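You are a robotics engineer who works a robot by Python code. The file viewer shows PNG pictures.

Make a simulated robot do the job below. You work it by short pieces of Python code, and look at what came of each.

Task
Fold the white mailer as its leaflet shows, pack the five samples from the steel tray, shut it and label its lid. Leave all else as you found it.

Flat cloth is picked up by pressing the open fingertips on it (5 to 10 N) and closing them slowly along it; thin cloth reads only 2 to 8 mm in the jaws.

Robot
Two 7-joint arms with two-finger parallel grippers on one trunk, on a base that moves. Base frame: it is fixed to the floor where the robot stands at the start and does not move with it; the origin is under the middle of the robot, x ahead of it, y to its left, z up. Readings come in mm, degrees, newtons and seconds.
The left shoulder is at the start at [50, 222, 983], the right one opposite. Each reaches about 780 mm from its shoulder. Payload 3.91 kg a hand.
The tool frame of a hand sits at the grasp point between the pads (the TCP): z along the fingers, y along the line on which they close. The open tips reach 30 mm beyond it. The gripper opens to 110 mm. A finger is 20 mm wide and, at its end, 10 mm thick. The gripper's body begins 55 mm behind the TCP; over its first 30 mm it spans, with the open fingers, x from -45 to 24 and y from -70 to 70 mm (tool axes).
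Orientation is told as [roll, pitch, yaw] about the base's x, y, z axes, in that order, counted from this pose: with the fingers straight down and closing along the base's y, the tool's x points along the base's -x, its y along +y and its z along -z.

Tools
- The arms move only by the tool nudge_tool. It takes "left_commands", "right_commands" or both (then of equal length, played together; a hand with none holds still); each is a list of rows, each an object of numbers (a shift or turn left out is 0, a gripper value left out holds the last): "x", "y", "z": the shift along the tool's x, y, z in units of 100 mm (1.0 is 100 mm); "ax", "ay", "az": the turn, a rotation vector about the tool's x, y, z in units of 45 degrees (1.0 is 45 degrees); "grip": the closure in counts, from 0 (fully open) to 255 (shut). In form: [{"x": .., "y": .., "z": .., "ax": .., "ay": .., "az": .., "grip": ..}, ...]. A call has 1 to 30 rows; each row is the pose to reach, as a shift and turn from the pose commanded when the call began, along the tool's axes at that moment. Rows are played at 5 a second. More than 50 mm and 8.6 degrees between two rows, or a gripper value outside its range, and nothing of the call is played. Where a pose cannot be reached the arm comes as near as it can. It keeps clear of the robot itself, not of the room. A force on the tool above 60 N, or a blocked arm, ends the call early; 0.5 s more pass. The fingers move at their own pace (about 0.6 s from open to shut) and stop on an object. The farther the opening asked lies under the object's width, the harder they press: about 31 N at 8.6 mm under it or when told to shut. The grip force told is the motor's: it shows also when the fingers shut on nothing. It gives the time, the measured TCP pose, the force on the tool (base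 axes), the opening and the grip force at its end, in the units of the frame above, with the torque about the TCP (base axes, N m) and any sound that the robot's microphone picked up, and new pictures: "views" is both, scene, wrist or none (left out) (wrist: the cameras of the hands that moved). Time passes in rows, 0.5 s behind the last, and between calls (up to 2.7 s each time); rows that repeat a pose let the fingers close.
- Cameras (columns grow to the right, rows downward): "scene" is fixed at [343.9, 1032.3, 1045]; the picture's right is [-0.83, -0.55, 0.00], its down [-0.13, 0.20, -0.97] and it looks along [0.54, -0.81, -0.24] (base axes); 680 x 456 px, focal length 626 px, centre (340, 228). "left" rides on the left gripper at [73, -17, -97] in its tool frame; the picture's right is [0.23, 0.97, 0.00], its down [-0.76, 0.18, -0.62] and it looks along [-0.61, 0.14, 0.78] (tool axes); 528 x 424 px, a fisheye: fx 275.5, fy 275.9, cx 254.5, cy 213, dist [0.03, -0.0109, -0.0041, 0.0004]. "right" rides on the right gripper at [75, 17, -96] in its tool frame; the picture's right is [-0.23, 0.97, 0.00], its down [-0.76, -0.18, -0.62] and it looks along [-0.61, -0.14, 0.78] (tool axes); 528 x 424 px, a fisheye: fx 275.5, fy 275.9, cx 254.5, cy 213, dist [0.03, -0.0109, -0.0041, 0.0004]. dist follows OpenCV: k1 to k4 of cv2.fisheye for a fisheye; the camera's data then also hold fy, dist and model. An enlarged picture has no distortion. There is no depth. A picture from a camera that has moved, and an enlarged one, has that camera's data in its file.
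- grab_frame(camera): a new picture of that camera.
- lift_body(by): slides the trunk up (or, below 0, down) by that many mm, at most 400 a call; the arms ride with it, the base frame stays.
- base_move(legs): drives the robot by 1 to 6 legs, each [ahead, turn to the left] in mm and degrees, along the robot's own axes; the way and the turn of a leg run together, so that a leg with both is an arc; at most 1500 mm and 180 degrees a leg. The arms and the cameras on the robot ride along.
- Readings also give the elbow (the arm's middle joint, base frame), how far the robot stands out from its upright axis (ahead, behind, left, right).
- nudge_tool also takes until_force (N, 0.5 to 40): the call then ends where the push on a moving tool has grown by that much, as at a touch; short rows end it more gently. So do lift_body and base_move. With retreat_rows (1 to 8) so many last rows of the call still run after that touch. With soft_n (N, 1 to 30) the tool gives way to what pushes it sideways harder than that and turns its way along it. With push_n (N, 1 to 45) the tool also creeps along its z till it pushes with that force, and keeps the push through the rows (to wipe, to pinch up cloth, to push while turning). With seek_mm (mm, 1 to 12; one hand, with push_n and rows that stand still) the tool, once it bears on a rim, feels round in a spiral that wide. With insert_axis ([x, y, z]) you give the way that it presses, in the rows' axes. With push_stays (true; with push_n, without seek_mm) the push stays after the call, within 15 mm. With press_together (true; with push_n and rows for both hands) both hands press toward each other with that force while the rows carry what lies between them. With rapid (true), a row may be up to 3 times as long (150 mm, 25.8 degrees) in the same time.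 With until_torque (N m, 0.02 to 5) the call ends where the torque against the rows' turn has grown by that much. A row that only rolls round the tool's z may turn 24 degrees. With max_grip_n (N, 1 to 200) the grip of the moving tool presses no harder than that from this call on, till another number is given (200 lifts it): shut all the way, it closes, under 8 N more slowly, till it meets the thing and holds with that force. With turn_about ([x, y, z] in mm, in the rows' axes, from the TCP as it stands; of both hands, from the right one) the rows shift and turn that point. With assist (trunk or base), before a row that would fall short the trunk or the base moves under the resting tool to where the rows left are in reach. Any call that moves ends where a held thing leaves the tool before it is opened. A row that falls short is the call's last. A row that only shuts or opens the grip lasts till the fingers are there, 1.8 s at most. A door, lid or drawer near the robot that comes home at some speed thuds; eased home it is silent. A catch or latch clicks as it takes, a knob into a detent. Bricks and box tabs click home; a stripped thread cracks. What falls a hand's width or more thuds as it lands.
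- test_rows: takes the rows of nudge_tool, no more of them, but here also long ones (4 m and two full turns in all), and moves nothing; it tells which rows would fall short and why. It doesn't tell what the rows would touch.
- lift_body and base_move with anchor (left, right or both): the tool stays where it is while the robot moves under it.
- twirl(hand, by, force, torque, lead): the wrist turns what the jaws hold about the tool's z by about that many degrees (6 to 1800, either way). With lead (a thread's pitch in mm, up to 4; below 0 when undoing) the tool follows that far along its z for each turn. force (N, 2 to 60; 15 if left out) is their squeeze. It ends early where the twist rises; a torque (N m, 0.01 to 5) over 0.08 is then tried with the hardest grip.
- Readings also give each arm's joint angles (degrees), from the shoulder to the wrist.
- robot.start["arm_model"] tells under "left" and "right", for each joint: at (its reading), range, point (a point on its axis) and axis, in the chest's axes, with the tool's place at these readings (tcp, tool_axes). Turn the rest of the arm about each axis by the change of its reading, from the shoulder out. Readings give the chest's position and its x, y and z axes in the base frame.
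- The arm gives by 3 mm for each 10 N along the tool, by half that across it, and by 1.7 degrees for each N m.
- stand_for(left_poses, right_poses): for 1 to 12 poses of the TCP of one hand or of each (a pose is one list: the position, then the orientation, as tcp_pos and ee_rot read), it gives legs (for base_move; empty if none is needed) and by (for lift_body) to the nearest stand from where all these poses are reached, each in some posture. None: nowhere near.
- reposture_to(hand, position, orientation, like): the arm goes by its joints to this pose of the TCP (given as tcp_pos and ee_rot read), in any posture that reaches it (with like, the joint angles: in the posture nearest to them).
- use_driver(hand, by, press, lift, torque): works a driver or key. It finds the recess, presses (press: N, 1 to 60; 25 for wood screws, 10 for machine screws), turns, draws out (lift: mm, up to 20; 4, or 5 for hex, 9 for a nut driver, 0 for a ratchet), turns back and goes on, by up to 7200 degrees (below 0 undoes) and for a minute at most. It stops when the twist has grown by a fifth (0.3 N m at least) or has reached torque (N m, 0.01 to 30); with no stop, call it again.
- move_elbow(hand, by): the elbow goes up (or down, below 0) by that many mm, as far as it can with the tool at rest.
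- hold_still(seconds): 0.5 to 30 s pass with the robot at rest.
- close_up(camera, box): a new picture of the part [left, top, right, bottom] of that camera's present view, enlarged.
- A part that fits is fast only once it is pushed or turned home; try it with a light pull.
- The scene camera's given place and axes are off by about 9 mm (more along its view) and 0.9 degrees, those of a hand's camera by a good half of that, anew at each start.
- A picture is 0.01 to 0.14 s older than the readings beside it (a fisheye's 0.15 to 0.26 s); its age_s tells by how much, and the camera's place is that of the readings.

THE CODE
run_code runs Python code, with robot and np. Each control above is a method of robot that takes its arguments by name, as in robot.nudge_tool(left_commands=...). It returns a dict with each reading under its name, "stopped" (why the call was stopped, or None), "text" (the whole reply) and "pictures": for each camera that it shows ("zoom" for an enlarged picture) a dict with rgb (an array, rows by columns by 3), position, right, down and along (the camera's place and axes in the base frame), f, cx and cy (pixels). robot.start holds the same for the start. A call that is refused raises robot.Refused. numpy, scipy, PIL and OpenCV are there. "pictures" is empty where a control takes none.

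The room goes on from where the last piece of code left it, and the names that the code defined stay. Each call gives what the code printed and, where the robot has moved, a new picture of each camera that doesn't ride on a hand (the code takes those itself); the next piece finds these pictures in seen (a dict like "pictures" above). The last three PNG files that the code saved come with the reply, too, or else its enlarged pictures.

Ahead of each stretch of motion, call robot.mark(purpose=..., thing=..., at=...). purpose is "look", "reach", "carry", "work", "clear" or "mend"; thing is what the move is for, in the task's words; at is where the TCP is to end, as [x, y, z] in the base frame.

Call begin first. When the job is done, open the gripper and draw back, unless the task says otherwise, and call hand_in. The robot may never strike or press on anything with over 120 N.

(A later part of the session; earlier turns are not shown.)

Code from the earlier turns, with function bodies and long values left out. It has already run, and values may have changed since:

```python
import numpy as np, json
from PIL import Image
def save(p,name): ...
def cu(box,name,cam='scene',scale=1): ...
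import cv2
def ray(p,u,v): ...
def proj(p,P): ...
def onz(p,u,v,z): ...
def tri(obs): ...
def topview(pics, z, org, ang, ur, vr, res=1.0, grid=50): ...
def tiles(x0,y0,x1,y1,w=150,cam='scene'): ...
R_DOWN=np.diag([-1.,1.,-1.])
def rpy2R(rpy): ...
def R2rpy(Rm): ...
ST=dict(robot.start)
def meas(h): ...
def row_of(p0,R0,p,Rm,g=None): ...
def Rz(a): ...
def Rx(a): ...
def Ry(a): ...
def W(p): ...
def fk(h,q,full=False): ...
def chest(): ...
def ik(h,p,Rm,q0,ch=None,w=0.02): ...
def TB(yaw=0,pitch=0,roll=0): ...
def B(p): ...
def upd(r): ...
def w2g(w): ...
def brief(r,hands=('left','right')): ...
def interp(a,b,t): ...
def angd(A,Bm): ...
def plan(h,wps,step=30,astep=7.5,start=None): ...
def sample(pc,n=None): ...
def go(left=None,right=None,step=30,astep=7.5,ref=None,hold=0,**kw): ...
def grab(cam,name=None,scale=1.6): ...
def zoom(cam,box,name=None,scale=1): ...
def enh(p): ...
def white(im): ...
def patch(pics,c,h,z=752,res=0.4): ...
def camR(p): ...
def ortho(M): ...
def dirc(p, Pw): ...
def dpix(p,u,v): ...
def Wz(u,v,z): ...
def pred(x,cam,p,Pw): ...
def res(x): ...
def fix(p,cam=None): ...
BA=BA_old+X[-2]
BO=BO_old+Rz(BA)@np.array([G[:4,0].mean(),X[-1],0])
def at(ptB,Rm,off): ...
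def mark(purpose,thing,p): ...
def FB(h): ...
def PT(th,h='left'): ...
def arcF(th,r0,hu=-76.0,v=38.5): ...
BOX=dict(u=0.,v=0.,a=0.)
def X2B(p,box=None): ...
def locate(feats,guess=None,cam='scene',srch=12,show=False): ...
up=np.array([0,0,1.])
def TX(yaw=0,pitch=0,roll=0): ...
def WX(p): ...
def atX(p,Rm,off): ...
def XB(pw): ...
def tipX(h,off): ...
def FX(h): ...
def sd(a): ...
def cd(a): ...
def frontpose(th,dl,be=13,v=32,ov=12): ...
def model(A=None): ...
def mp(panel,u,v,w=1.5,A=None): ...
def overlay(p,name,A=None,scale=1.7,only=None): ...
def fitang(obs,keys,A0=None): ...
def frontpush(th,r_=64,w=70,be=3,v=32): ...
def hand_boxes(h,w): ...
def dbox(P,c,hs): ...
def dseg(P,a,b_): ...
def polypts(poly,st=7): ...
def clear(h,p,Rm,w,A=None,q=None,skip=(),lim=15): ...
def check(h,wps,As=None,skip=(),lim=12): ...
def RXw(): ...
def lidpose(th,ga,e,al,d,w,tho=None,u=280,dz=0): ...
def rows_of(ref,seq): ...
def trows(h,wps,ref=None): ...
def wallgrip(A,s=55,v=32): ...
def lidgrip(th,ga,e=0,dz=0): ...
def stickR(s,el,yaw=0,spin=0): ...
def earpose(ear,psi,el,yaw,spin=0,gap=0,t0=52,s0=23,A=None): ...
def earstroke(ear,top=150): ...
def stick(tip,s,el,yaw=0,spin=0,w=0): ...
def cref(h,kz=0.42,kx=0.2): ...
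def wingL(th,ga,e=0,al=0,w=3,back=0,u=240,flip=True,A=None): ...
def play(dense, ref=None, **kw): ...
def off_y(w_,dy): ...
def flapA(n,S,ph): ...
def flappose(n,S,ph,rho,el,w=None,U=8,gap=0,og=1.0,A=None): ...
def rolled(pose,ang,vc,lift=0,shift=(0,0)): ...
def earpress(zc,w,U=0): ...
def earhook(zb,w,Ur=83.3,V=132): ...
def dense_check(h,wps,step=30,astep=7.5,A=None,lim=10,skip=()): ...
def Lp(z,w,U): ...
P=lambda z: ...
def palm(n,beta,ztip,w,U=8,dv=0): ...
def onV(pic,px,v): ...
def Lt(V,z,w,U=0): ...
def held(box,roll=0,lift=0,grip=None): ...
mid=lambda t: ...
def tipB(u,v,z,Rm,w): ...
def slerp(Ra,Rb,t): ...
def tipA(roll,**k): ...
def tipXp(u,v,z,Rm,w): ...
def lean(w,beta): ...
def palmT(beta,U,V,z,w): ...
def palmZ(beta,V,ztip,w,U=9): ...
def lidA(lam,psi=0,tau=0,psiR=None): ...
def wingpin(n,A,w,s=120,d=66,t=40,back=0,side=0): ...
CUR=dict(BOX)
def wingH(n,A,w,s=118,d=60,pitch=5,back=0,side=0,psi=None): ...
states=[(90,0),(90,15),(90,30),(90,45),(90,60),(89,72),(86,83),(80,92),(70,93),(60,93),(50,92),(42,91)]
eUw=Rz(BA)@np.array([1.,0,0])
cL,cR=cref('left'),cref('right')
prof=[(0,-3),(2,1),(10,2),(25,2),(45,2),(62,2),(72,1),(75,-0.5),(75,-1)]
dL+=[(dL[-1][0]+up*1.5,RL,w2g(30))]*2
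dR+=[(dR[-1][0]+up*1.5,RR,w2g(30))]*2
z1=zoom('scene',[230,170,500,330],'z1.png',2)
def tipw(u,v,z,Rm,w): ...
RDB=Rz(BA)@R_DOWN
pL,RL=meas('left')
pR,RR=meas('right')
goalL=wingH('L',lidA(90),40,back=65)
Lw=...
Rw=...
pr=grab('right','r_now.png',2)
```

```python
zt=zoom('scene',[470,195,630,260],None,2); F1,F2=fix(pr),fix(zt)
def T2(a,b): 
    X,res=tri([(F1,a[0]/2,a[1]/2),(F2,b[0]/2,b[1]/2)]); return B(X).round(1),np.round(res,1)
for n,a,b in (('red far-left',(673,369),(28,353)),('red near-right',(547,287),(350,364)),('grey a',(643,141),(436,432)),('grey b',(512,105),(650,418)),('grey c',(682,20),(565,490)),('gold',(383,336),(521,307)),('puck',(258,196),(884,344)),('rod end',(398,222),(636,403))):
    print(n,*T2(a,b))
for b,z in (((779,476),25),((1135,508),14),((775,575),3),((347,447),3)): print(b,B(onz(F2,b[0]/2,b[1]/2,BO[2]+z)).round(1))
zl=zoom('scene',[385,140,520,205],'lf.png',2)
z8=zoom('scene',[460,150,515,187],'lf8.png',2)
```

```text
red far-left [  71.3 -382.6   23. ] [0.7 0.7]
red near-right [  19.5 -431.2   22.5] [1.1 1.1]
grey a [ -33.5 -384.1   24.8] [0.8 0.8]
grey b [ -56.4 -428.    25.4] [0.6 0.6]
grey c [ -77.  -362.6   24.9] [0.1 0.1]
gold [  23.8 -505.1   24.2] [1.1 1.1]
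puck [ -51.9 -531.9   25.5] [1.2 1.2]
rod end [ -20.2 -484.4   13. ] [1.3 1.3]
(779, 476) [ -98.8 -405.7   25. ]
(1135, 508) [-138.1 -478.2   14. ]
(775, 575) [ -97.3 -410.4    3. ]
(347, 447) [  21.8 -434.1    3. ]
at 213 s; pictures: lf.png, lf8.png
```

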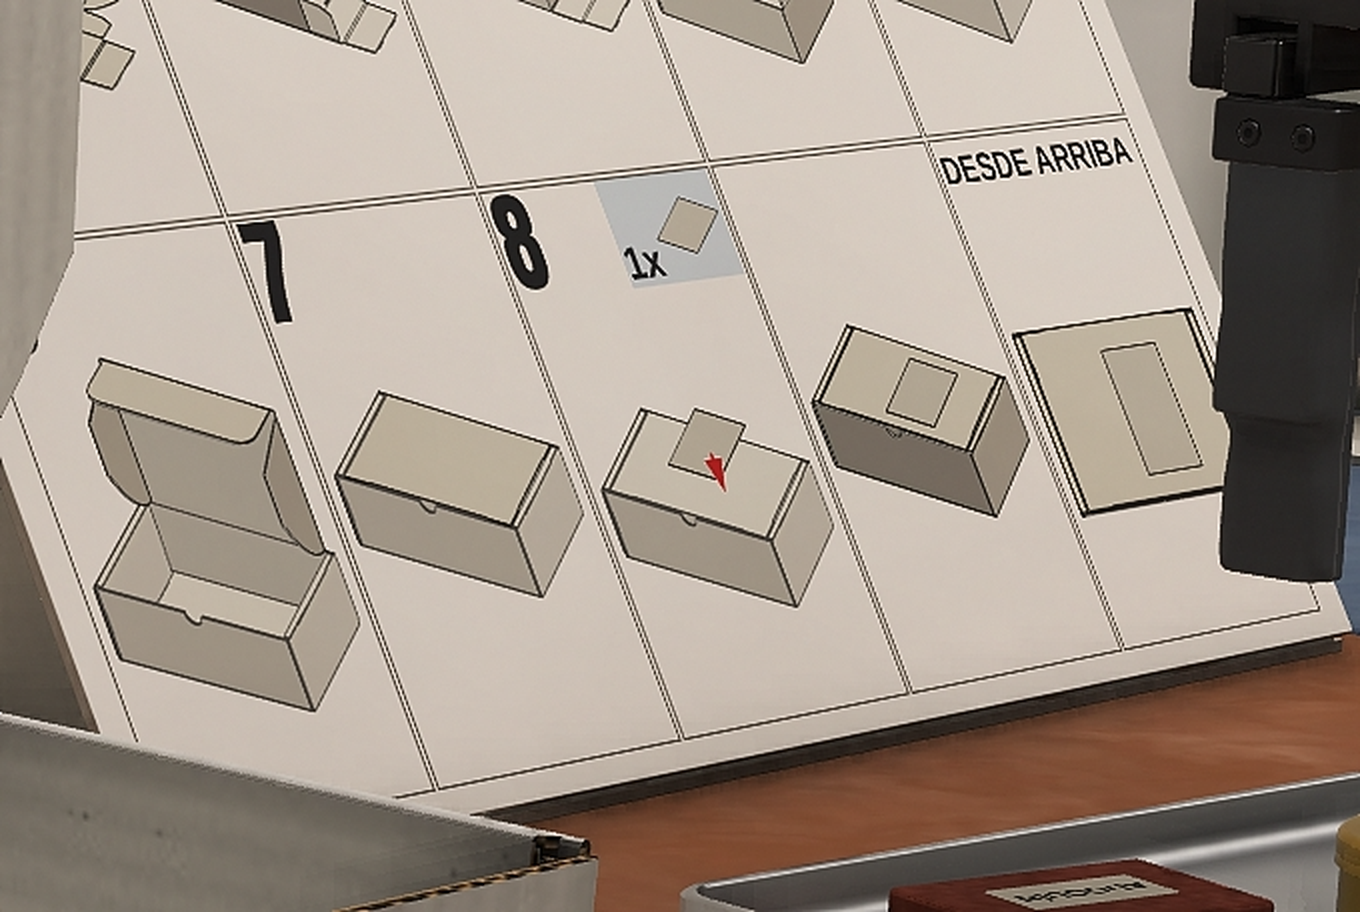

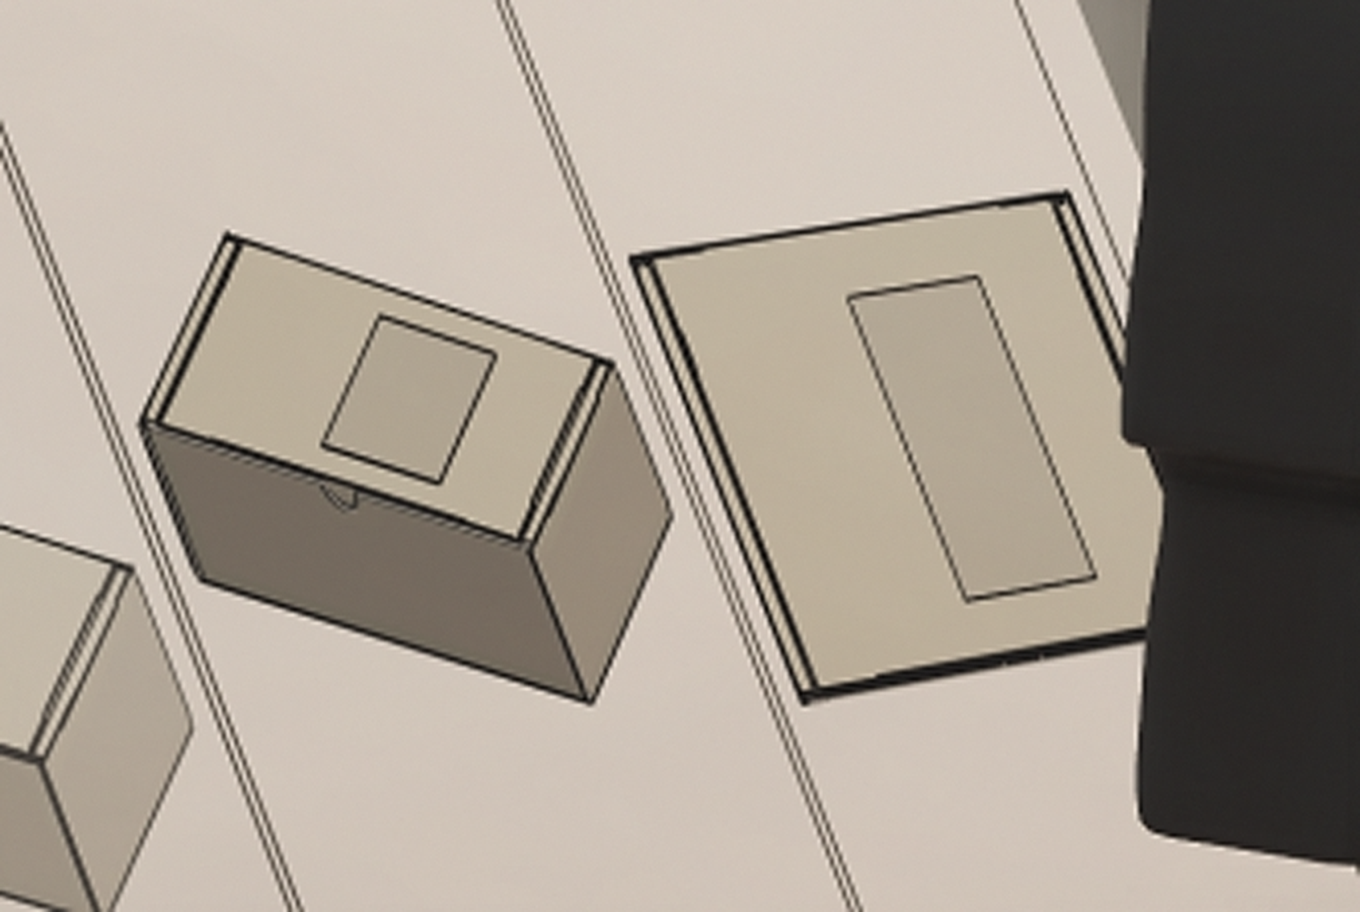

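```python
def RY(y): return Rz(BA+y)@R_DOWN
SAM={'soil tin':dict(p=(23.8,-505.3),yaw=-5,w=52,z=35,to=(22,-58)),
     'red paver':dict(p=(45.4,-407),yaw=-103.8,w=39,z=35,to=(22,58)),
     'kerb block':dict(p=(-66.5,-395.3),yaw=-117,w=49,z=35,to=(-39,58)),
     'asphalt core':dict(p=(-52,-532.3),yaw=-97,w=52,z=35,to=(-38,-58)),
     'rebar':dict(p=(-79,-481.3),yaw=-3,w=14,z=33.8,to=(-6,0))}
def pick(name,pre=()):
    s=SAM[name]; u,v=s['p']; Rm=RY(s['yaw']); wo=s['w']+20
    wps=list(pre)+[(W([u,v,76]),Rm,wo,38),(W([u,v,46]),Rm,wo,18),(W([u,v,s['z']]),Rm,wo,11)]
    d=sample(plan('right',wps,42,8.2)); d+=[d[-1],(d[-1][0],Rm,w2g(max(0,s['w']-11))),(d[-1][0],Rm,w2g(max(0,s['w']-11)))]
    mark('reach',name,wps[-1][0]); return d
r=play({'right':pick('soil tin')})
pr=grab('right','r_now.png')
```

```text
t=215.6 stopped=None
 right B=[  23.9 -505.6   34.6] rpy=[ 0.1  0.  -5.1] F=[0.7 0.6 1. ] M=[-0.   -0.03  0.01] w=50.3 gf=27.8 q=[  38.   70.  -54.   86. -105.   75. -162.]
 # right joints allow a turn about the tool's z of: [340.0, -10.0]
 # stops so far: 1
at 216 s; pictures: scene, r_now.png
```

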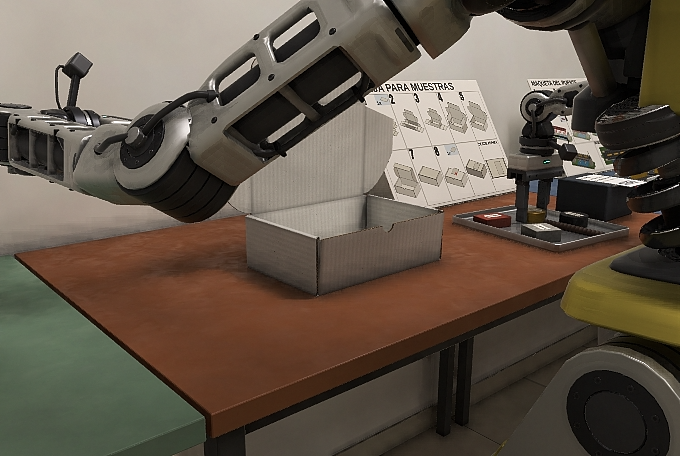

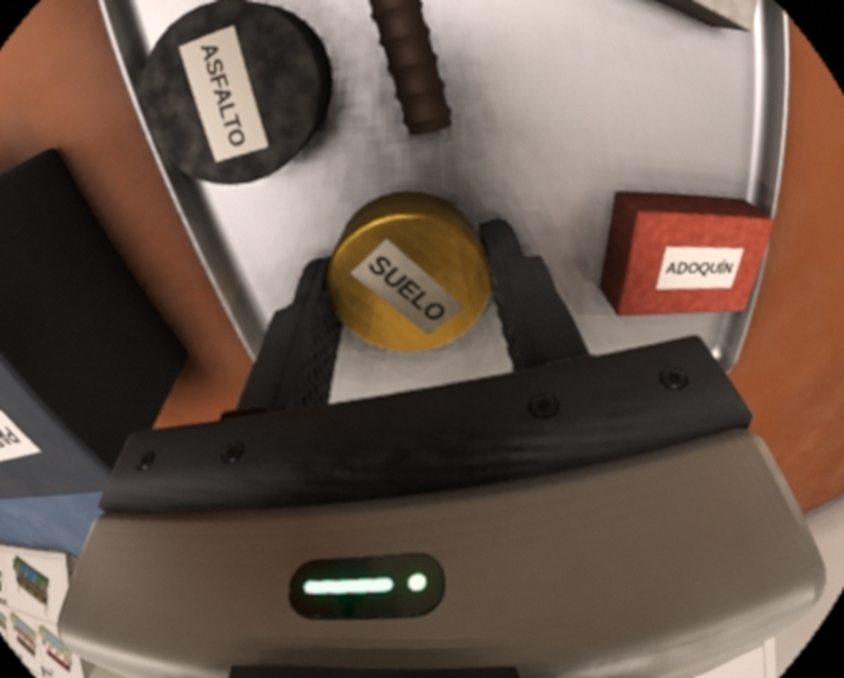

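```python
for k,t in (('soil tin',(19,-58)),('red paver',(19,58)),('kerb block',(-42,58)),('asphalt core',(-40,-58))): SAM[k]['to']=t
def place(name,show=False):
    s=SAM[name]; p0,R0=meas('right'); b=B(p0); u,v=s['to']; Rt=RXw()@R_DOWN; e=B(WX([u,v,0])); zt=s['z']+1.6; w0=ST['right_gripper_width']
    ub=min(e[0],45); f=lambda t: slerp(R0,Rt,t)
    wps=[(W([b[0],b[1],b[2]+12]),R0,None,12),(W([b[0],b[1]+6,b[2]+42]),f(.03),None,30),(W([b[0]+.3*(ub-b[0]),b[1]+70,128]),f(.3),None),(W([ub,-240,146]),f(.82),None),
         (W([(ub+e[0])/2,min(e[1]-25,-140),144]),f(.98),None),(WX([u,v-5,118]),Rt,None,34),(WX([u,v,85]),Rt,None,32),(WX([u,v,52]),Rt,None,26),(WX([u,v,zt+3]),Rt,None,13),(WX([u,v,zt]),Rt,None,4)]
    if show: dense_check('right',wps,step=42,astep=8.2,lim=12)
    d=sample(plan('right',wps,42,8.2)); d+=[d[-1],(d[-1][0],Rt,w2g(w0+11)),(d[-1][0],Rt,w2g(w0+11))]
    mark('carry',name+' into the mailer',wps[-1][0]); return d
d=place('soil tin',True); print(len(d))
r=play({'right':d})
pr=grab('right','r_now.png'); pl=grab('left','l_now.png')
```

```text
0 [ -34. -459.   46.] w41 [  39.   70.  -54.   87. -105.   76. -162.] e0 {'f+:tray': -6, 'f-:tray': -3}
1 [ -34. -454.   74.] w41 [  41.   72.  -52.   90. -104.   80. -161.] e0 {}
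2 [ -31. -425.   99.] w41 [  43.   71.  -52.   96. -104.   85. -156.] e0 {}
3 [ -27. -393.  125.] w41 [  47.   69.  -51.  100. -104.   90. -151.] e0 {}
4 [ -24. -355.  131.] w41 [  49.   65.  -52.  104. -106.   93. -145.] e0 {}
5 [ -21. -314.  135.] w41 [  51.   60.  -53.  106. -107.   96. -139.] e0 {}
6 [ -17. -274.  139.] w41 [  53.   54.  -54.  107. -109.   99. -134.] e0 {}
7 [ -14. -234.  142.] w41 [  55.   48.  -56.  107. -110.  102. -129.] e0 {}
8 [ -11. -194.  146.] w41 [  57.   42.  -58.  106. -112.  104. -125.] e0 {}
9 [  -5. -154.  145.] w41 [  58.   35.  -60.  103. -113.  105. -121.] e0 {}
10 [   1. -114.  144.] w41 [  60.   28.  -62.   99. -115.  106. -119.] e0 {}
11 [ 10. -82. 134.] w41 [  61.   22.  -64.   94. -117.  105. -118.] e0 {}
12 [ 19. -62. 113.] w41 [  60.   18.  -66.   88. -119.  102. -119.] e0 {}
13 [ 19. -58.  83.] w41 [  58.   17.  -68.   86. -122.   98. -120.] e0 {}
14 [ 19. -58.  58.] w41 [  56.   17.  -69.   83. -124.   95. -121.] e0 {}
15 [ 19. -58.  42.] w41 [  55.   16.  -70.   82. -125.   93. -122.] e0 {'f+:base': 9, 'f-:base': 9}
16 [ 19. -58.  37.] w41 [  54.   16.  -70.   81. -125.   92. -122.] e0 {'f+:base': 4, 'f-:base': 4, 'body:SR': 12, 'body:rR': 10, 'body:IR': 10, 'f+:table': 7, 'f-:table': 7}
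20
t=219.7 stopped=None
 right B=[  72.2 -102.8   34.8] rpy=[0.2 0.  0.5] F=[-0.6 -0.1  0.7] M=[ 0.03 -0.01 -0.04] w=61.5 gf=0.0 q=[  59.   18.  -77.   82. -120.   88. -120.]
 # right joints allow a turn about the tool's z of: [310.0, -50.0]
 # stops so far: 1
at 220 s; pictures: scene, r_now.png, l_now.png
```

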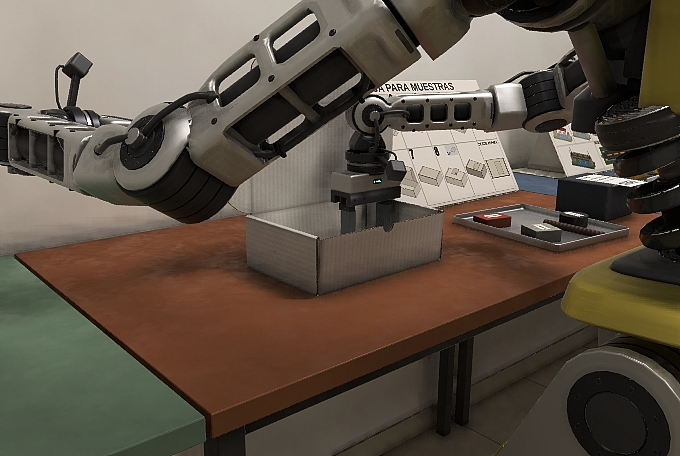

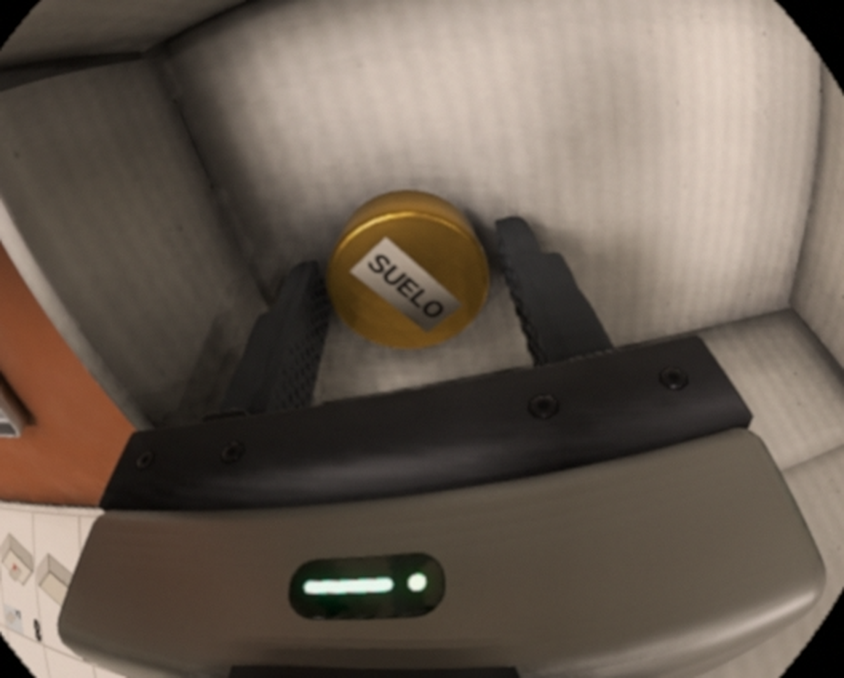

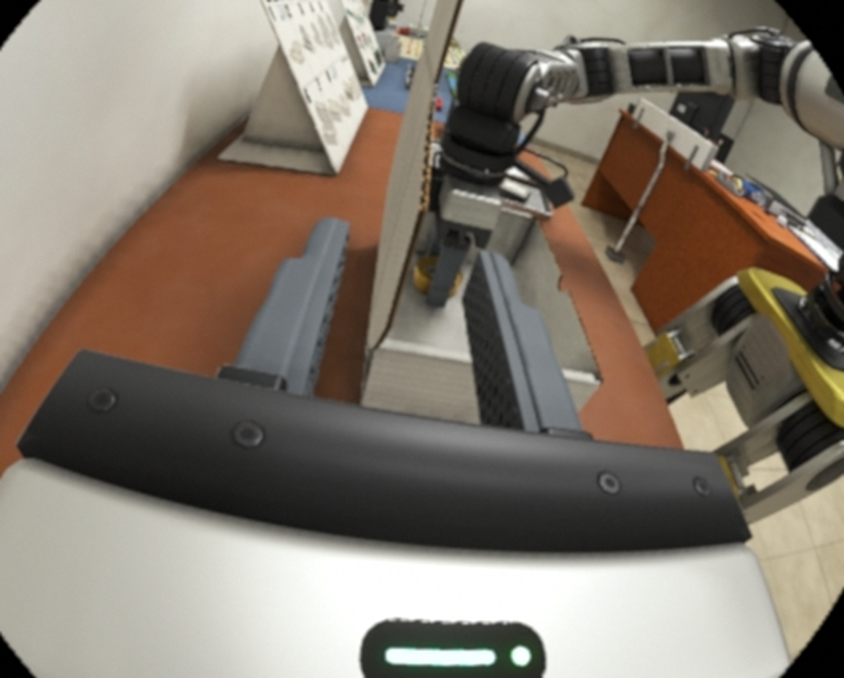

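```python
z8=zoom('scene',[478,152,518,184],'lf8.png',2)
def back(name):
    s=SAM[name]; p0,R0=meas('right'); b=B(p0); Rm=RY(s['yaw']); u,v=s['p']; wo=s['w']+20; f=lambda t: slerp(R0,Rm,t)
    return [(W([b[0],b[1],72]),R0,None,22),(W([min(b[0],62),b[1]-8,124]),f(.02),None),(W([min(b[0],38),min(b[1]-70,-170),136]),f(.25),wo),(W([(u+30)/2,(v-170)/2-20,130]),f(.7),wo),(W([u,v+12,104]),f(.97),wo)]
pre=back('red paver'); dense_check('right',pre,step=42,astep=8.2,lim=12)
d=pick('red paver',pre); print(len(d))
r=play({'right':d})
pr=grab('right','r_now.png')
```

```text
0 [ 17. -57.  55.] w61 [  60.   18.  -76.   83. -118.   91. -119.] e0 {}
1 [ 16. -58.  80.] w61 [  62.   19.  -74.   86. -117.   93. -117.] e0 {}
2 [  8. -64. 118.] w61 [  65.   20.  -72.   91. -114.   98. -114.] e0 {}
3 [  1. -81. 127.] w61 [  64.   24.  -70.   96. -113.  100. -106.] e0 {}
4 [  -7. -101.  131.] w60 [  63.   28.  -68.  100. -113.  101.  -99.] e0 {}
5 [ -15. -121.  135.] w59 [  62.   31.  -67.  103. -112.  102.  -92.] e0 {}
6 [ -17. -143.  135.] w59 [  60.   35.  -65.  105. -112.  102.  -86.] e0 {}
7 [ -18. -165.  134.] w59 [  59.   38.  -63.  106. -112.  102.  -81.] e0 {}
8 [ -18. -187.  133.] w59 [  58.   42.  -62.  107. -111.  101.  -76.] e0 {}
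9 [ -18. -210.  132.] w59 [  56.   45.  -60.  108. -111.  101.  -72.] e0 {}
10 [ -18. -232.  131.] w59 [  55.   48.  -58.  108. -110.  100.  -67.] e0 {}
11 [ -18. -254.  130.] w59 [  54.   52.  -57.  107. -110.   99.  -63.] e0 {}
12 [ -17. -278.  125.] w59 [  52.   54.  -56.  106. -110.   97.  -59.] e0 {}
13 [ -15. -301.  118.] w59 [  50.   57.  -54.  104. -110.   96.  -55.] e0 {}
14 [ -13. -325.  111.] w59 [  49.   59.  -54.  102. -109.   94.  -51.] e0 {}
15 [ -11. -349.  104.] w59 [  47.   61.  -53.   99. -109.   92.  -48.] e0 {}
22
t=224.8 stopped=None
 right B=[  46.  -407.2   36.9] rpy=[   0.    -0.2 -103.9] F=[ 0.   0.7 -0.2] M=[ 0.06  0.03 -0.01] w=39.4 gf=31.4 q=[  44.   60.  -59.   92. -112.   81.  -48.]
 # right joints allow a turn about the tool's z of: [250.0, -120.0]
 # stops so far: 1
at 225 s; pictures: scene, lf8.png, r_now.png
```

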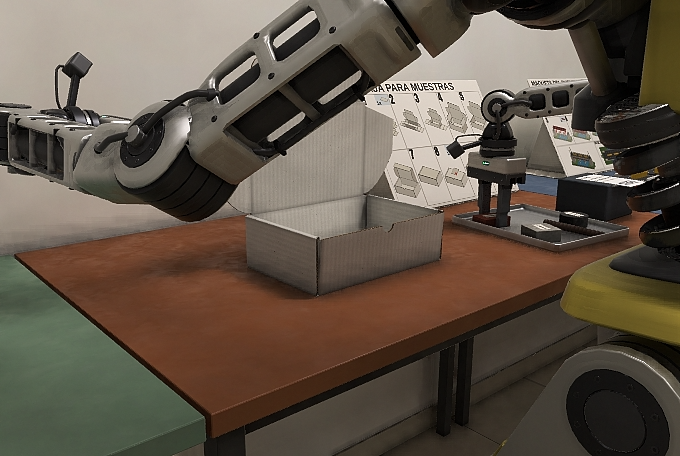

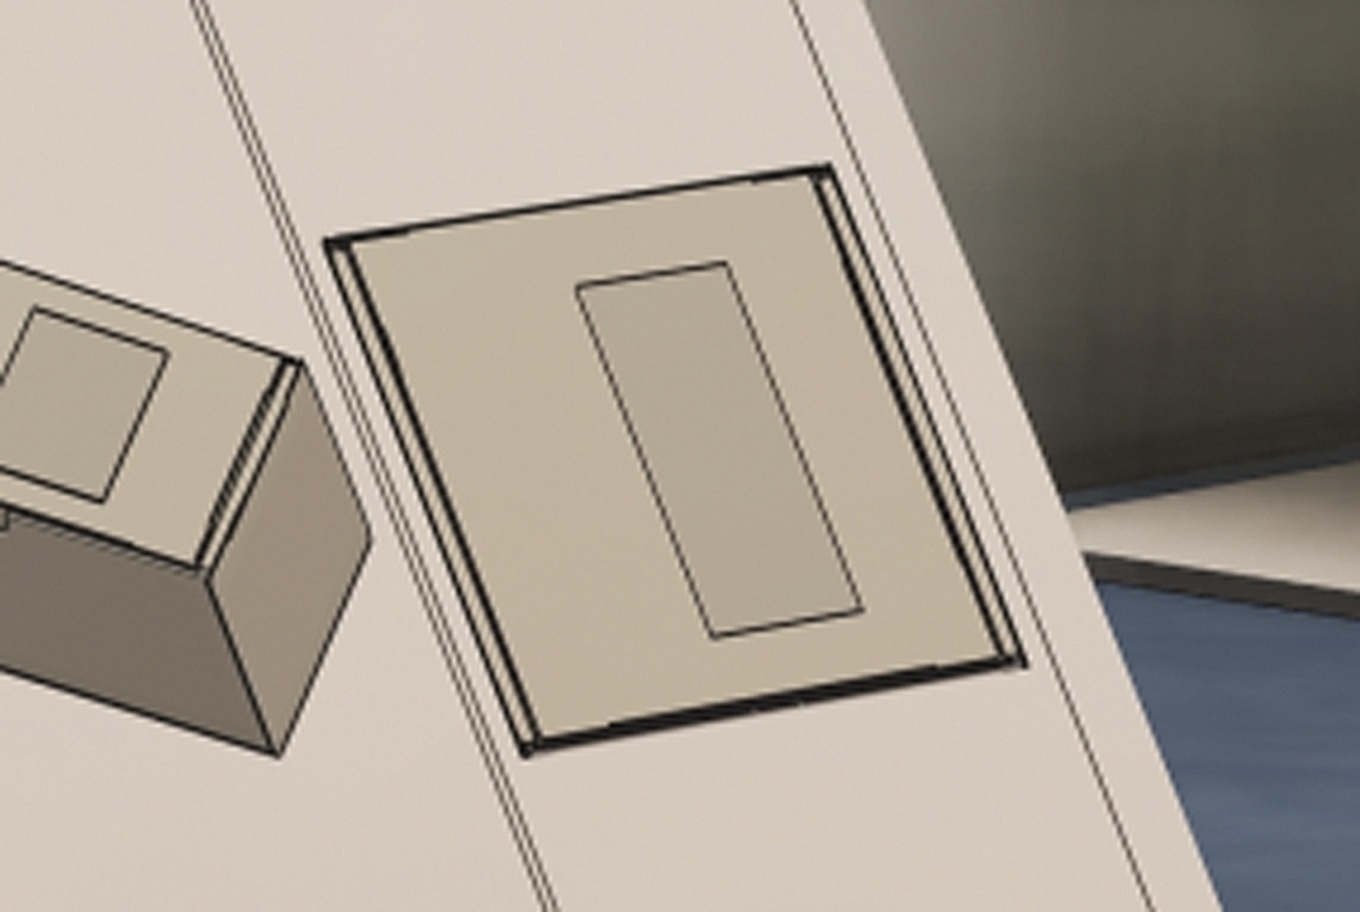

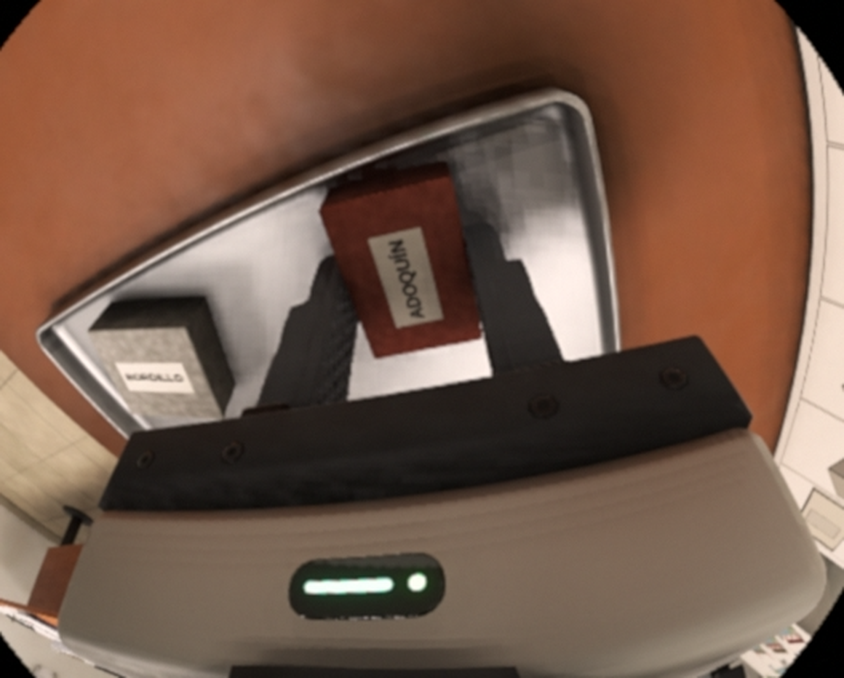

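```python
H=cv2.getPerspectiveTransform(np.float32([(324,241),(830,163),(1026,667),(524,757)]),np.float32([(83.5,127.1),(83.5,-127.1),(-83.3,-127.1),(-83.3,127.1)]))
LABX=cv2.perspectiveTransform(np.float32([[(575,288),(726,262),(863,610),(713,638)]]),H)[0]; print(LABX,LABX.mean(0))
SAM['red paver']['z']=B(meas('right')[0])[2]+1.6
d=place('red paver',True); print(len(d))
r=play({'right':d})
pr=grab('right','r_now.png')
```

```text
[[ 57.1  18.2]
 [ 57.7 -58.4]
 [-56.8 -59.3]
 [-57.3  17.2]] [  0.2 -20.6]
0 [ -11. -361.   49.] w28 [  45.   61.  -59.   94. -111.   82.  -48.] e0 {'f+:tray': -6, 'f-:tray': -4}
1 [ -11. -355.   77.] w28 [  48.   62.  -58.   97. -109.   86.  -49.] e0 {}
2 [ -11. -338.   92.] w28 [  50.   61.  -58.   99. -109.   89.  -53.] e0 {}
3 [ -11. -319.  106.] w28 [  52.   59.  -59.  102. -109.   91.  -58.] e0 {}
4 [ -11. -301.  120.] w28 [  54.   58.  -59.  103. -108.   94.  -63.] e0 {}
5 [ -11. -284.  129.] w28 [  56.   56.  -60.  105. -108.   96.  -68.] e0 {}
6 [ -11. -270.  132.] w28 [  57.   54.  -61.  105. -108.   96.  -74.] e0 {}
7 [ -11. -255.  135.] w28 [  58.   52.  -62.  106. -108.   97.  -80.] e0 {}
8 [ -11. -241.  137.] w28 [  59.   50.  -63.  106. -108.   98.  -86.] e0 {}
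9 [ -11. -226.  140.] w28 [  60.   48.  -64.  106. -108.   98.  -91.] e0 {}
10 [ -11. -212.  143.] w28 [  61.   46.  -65.  106. -108.   99.  -97.] e0 {}
11 [ -11. -198.  145.] w28 [  63.   44.  -66.  106. -108.   99. -103.] e0 {}
12 [  -6. -164.  145.] w28 [  64.   39.  -67.  104. -108.  100. -107.] e0 {}
13 [  -0. -123.  145.] w28 [  66.   31.  -69.  100. -109.  100. -110.] e0 {}
14 [  5. -84. 142.] w28 [  67.   25.  -71.   96. -110.  100. -113.] e0 {}
15 [  8. -52. 137.] w28 [  67.   19.  -73.   91. -111.  100. -112.] e0 {}
16 [ 12. -19. 131.] w28 [  68.   13.  -74.   86. -113.   99. -112.] e0 {}
17 [ 15.  14. 125.] w28 [  68.    7.  -75.   79. -114.   97. -112.] e0 {}
18 [ 18.  47. 119.] w28 [  69.    0.  -76.   72. -115.   96. -113.] e0 {}
19 [19. 57. 93.] w28 [  67.   -2.  -78.   68. -116.   93. -114.] e0 {}
20 [19. 58. 66.] w28 [  65.   -3.  -79.   65. -118.   89. -115.] e0 {}
21 [19. 58. 46.] w28 [  63.   -3.  -80.   63. -119.   87. -116.] e0 {}
22 [19. 58. 40.] w28 [  63.   -3.  -81.   62. -119.   86. -117.] e0 {'f+:base': 7, 'f-:base': 7, 'f+:table': 10, 'f-:table': 10}
26
t=230.3 stopped=None
 right B=[73.4 11.3 40.3] rpy=[0.2 0.  0.3] F=[-0.4  0.1  0.3] M=[ 0.02 -0.03  0.02] w=50.3 gf=0.0 q=[  63.   -3.  -81.   62. -118.   86. -116.]
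 # right joints allow a turn about the tool's z of: [300.0, -60.0]
 # stops so far: 1
at 230 s; pictures: scene, r_now.png
```

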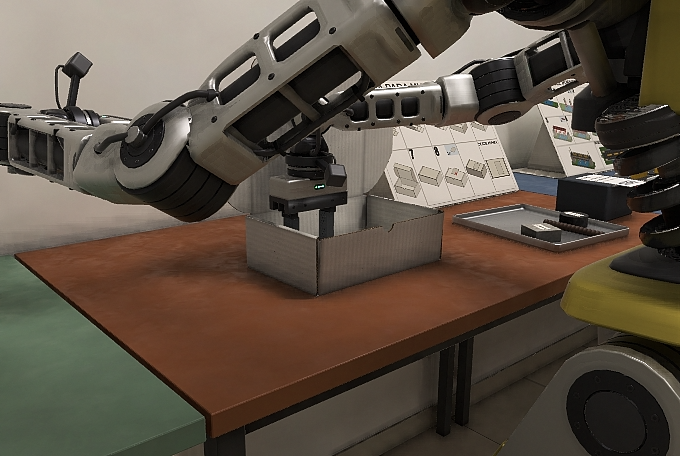

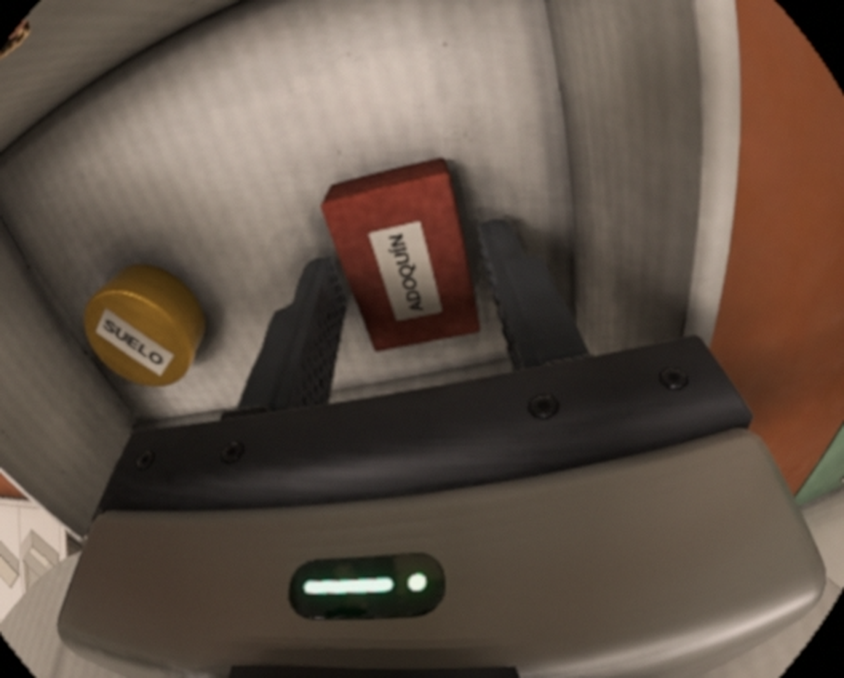

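```python
pre=back('kerb block')
d=pick('kerb block',pre); print(len(d))
r=play({'right':d})
pr=grab('right','r_now.png')
```

```text
24
t=235.6 stopped=None
 right B=[ -67.2 -397.7   34.8] rpy=[  -0.1   -0.3 -116.7] F=[-1.3 -0.8  0.3] M=[-0.    0.01  0.01] w=49.4 gf=31.2 q=[  35.   77.  -64.  118. -114.   71.  -21.]
 # right joints allow a turn about the tool's z of: [190.0, -150.0]
 # stops so far: 1
at 236 s; pictures: scene, r_now.png
```

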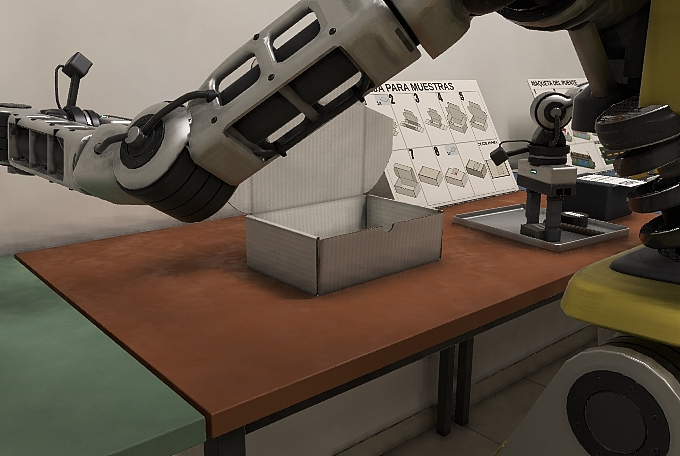

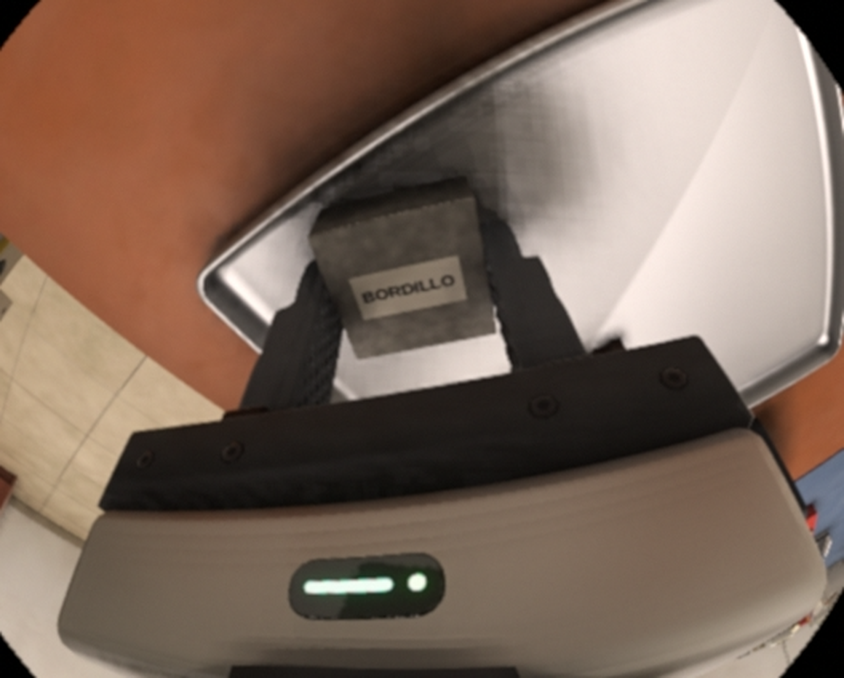

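```python
SAM['kerb block'].update(z=B(meas('right')[0])[2]+0.5,to=(-40,58))
d=place('kerb block'); print(len(d))
r=play({'right':d})
pr=grab('right','r_now.png')
```

```text
28
t=241.5 stopped=None
 right B=[15.9 12.7 39. ] rpy=[-0.2 -0.3  0.5] F=[ 0.2  0.1 -0.2] M=[ 0.01 -0.01  0.03] w=60.2 gf=0.0 q=[  63.    1.  -87.   78. -118.   87. -104.]
 # right joints allow a turn about the tool's z of: [300.0, -70.0]
 # stops so far: 1
at 242 s; pictures: scene, r_now.png
```

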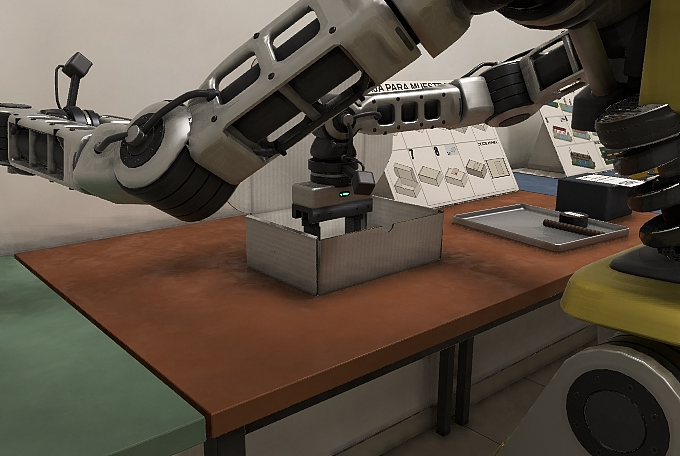

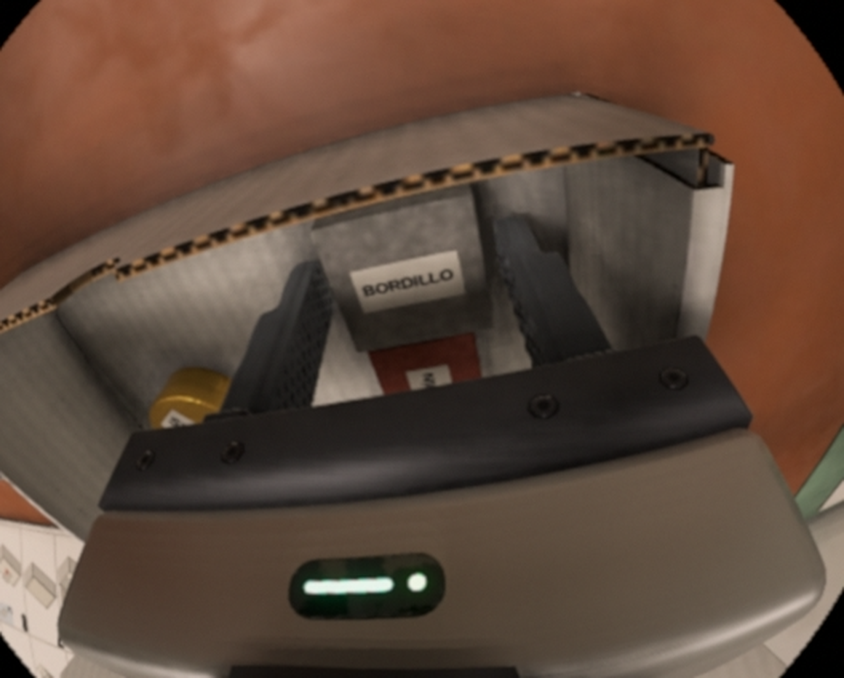

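```python
SAM['asphalt core']['z']=36
pre=back('asphalt core')
d=pick('asphalt core',pre); print(len(d))
r=play({'right':d})
pr=grab('right','r_now.png')
```

```text
23
t=246.7 stopped=None
 right B=[ -54.4 -532.4   34. ] rpy=[  0.    0.3 -97. ] F=[ 0.5 -0.2  0.7] M=[-0.03 -0.06  0.01] w=50.5 gf=29.1 q=[ 40.  86. -70.  98. -98.  61. -70.]
 # right joints allow a turn about the tool's z of: [240.0, -100.0]
 # stops so far: 1
at 247 s; pictures: scene, r_now.png
```

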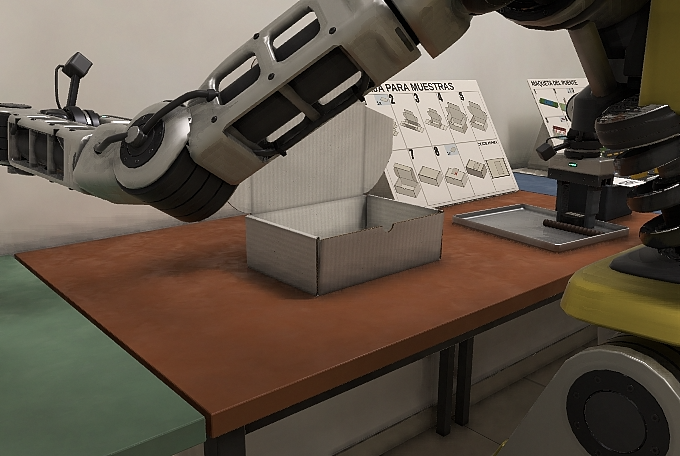

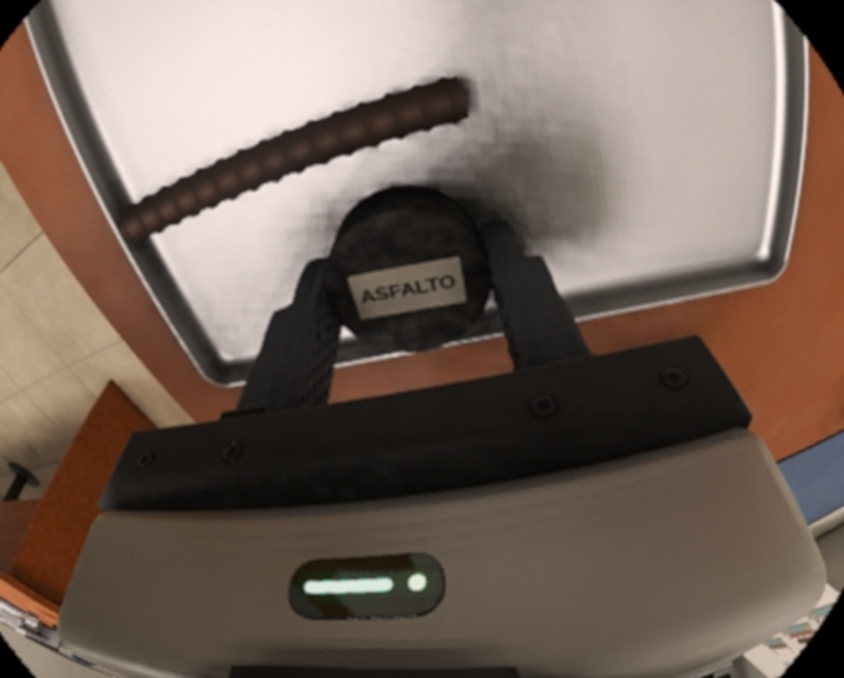

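```python
F=fix(pr); e=[B(onz(F,x/1.6,y/1.6,BO[2]+9)) for x,y in ((124,224),(468,98),(300,134),(312,173))]; print(np.round(e,1))
SAM['asphalt core'].update(z=B(meas('right')[0])[2]+0.3,to=(-41,-58))
d=place('asphalt core'); print(len(d))
r=play({'right':d})
pr=grab('right','r_now.png')
```

```text
[[-146.5 -475.1    9. ]
 [ -20.5 -485.8    9. ]
 [ -70.7 -477.5    9. ]
 [ -72.9 -490.3    9. ]]
23
t=251.6 stopped=None
 right B=[  14.9 -103.9   34.2] rpy=[0.1 0.4 0.1] F=[-0.3 -0.8  0.1] M=[ 0.   -0.01 -0.01] w=61.5 gf=0.1 q=[  58.   22.  -82.   95. -120.   88. -109.]
 # right joints allow a turn about the tool's z of: [310.0, -70.0]
 # stops so far: 1
at 252 s; pictures: scene, r_now.png
```

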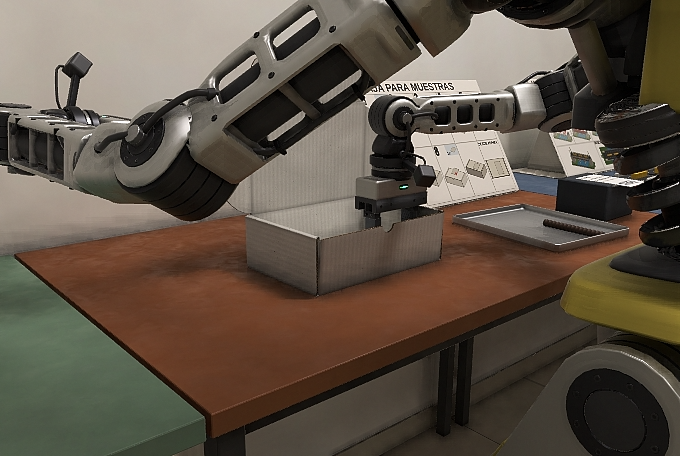

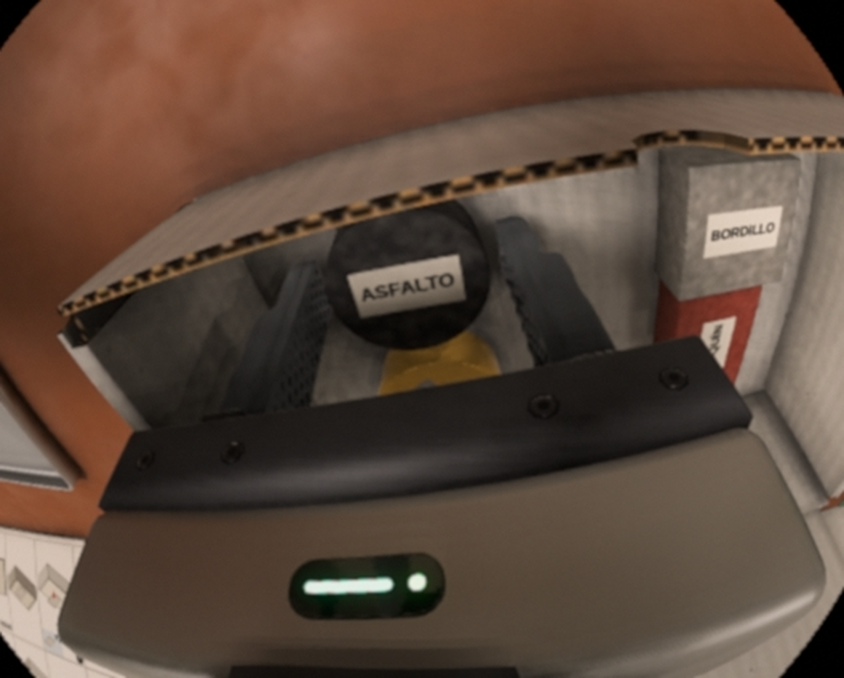

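```python
SAM['rebar'].update(p=(-81,-482),yaw=-4,w=13.5,z=35,to=(3,0))
pre=back('rebar')
d=pick('rebar',pre); print(len(d))
r=play({'right':d})
pr=grab('right','r_now.png')
```

```text
19
t=255.9 stopped=None
 right B=[ -79.8 -481.    36.3] rpy=[ 0.  -0.2 -4. ] F=[-0.1  0.6  0.8] M=[ 0.   -0.01 -0.01] w=13.2 gf=31.0 q=[  42.   88.  -75.  111. -104.   60. -150.]
 # right joints allow a turn about the tool's z of: [320.0, -20.0]
 # stops so far: 1
at 256 s; pictures: scene, r_now.png
```

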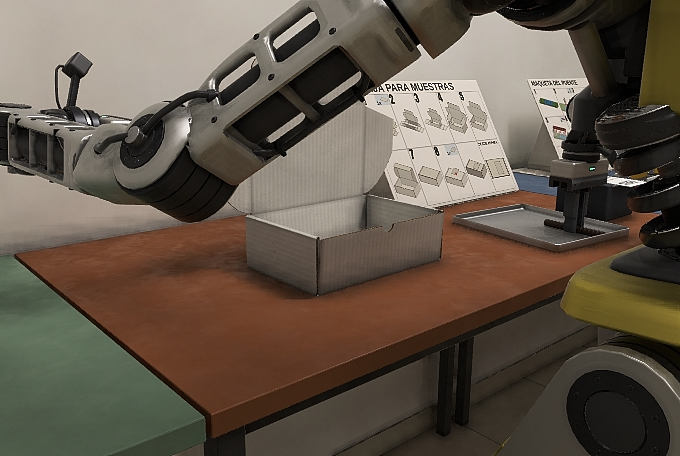

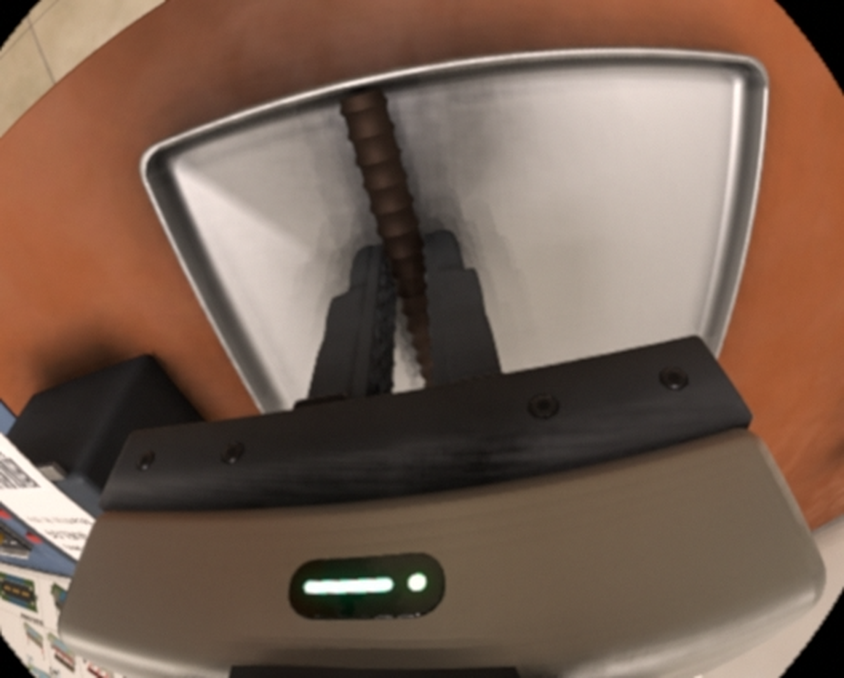

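```python
ZLAB=zoom('right',[0,200,140,370],'zlab.png',1.6)
s=SAM['rebar']; p0,R0=meas('right'); s['z']=B(p0)[2]-0.3
d=place('rebar'); d[0]=(d[0][0]+eUw*2.5,d[0][1],d[0][2]); d[1]=(d[1][0]+eUw*3,d[1][1],d[1][2]); print(len(d))
r=play({'right':d})
pr=grab('right','r_now.png'); pl=grab('left','l_now.png')
```

```text
21
t=260.4 stopped=None
 right B=[ 55.4 -47.8  37.4] rpy=[-0.2  0.   0.4] F=[ 0.6 -0.2 -0.3] M=[0.02 0.05 0.01] w=24.1 gf=0.0 q=[  62.   10.  -82.   78. -118.   87. -113.]
 # right joints allow a turn about the tool's z of: [310.0, -60.0]
 # stops so far: 1
at 260 s; pictures: scene, zlab.png, r_now.png, l_now.png
```

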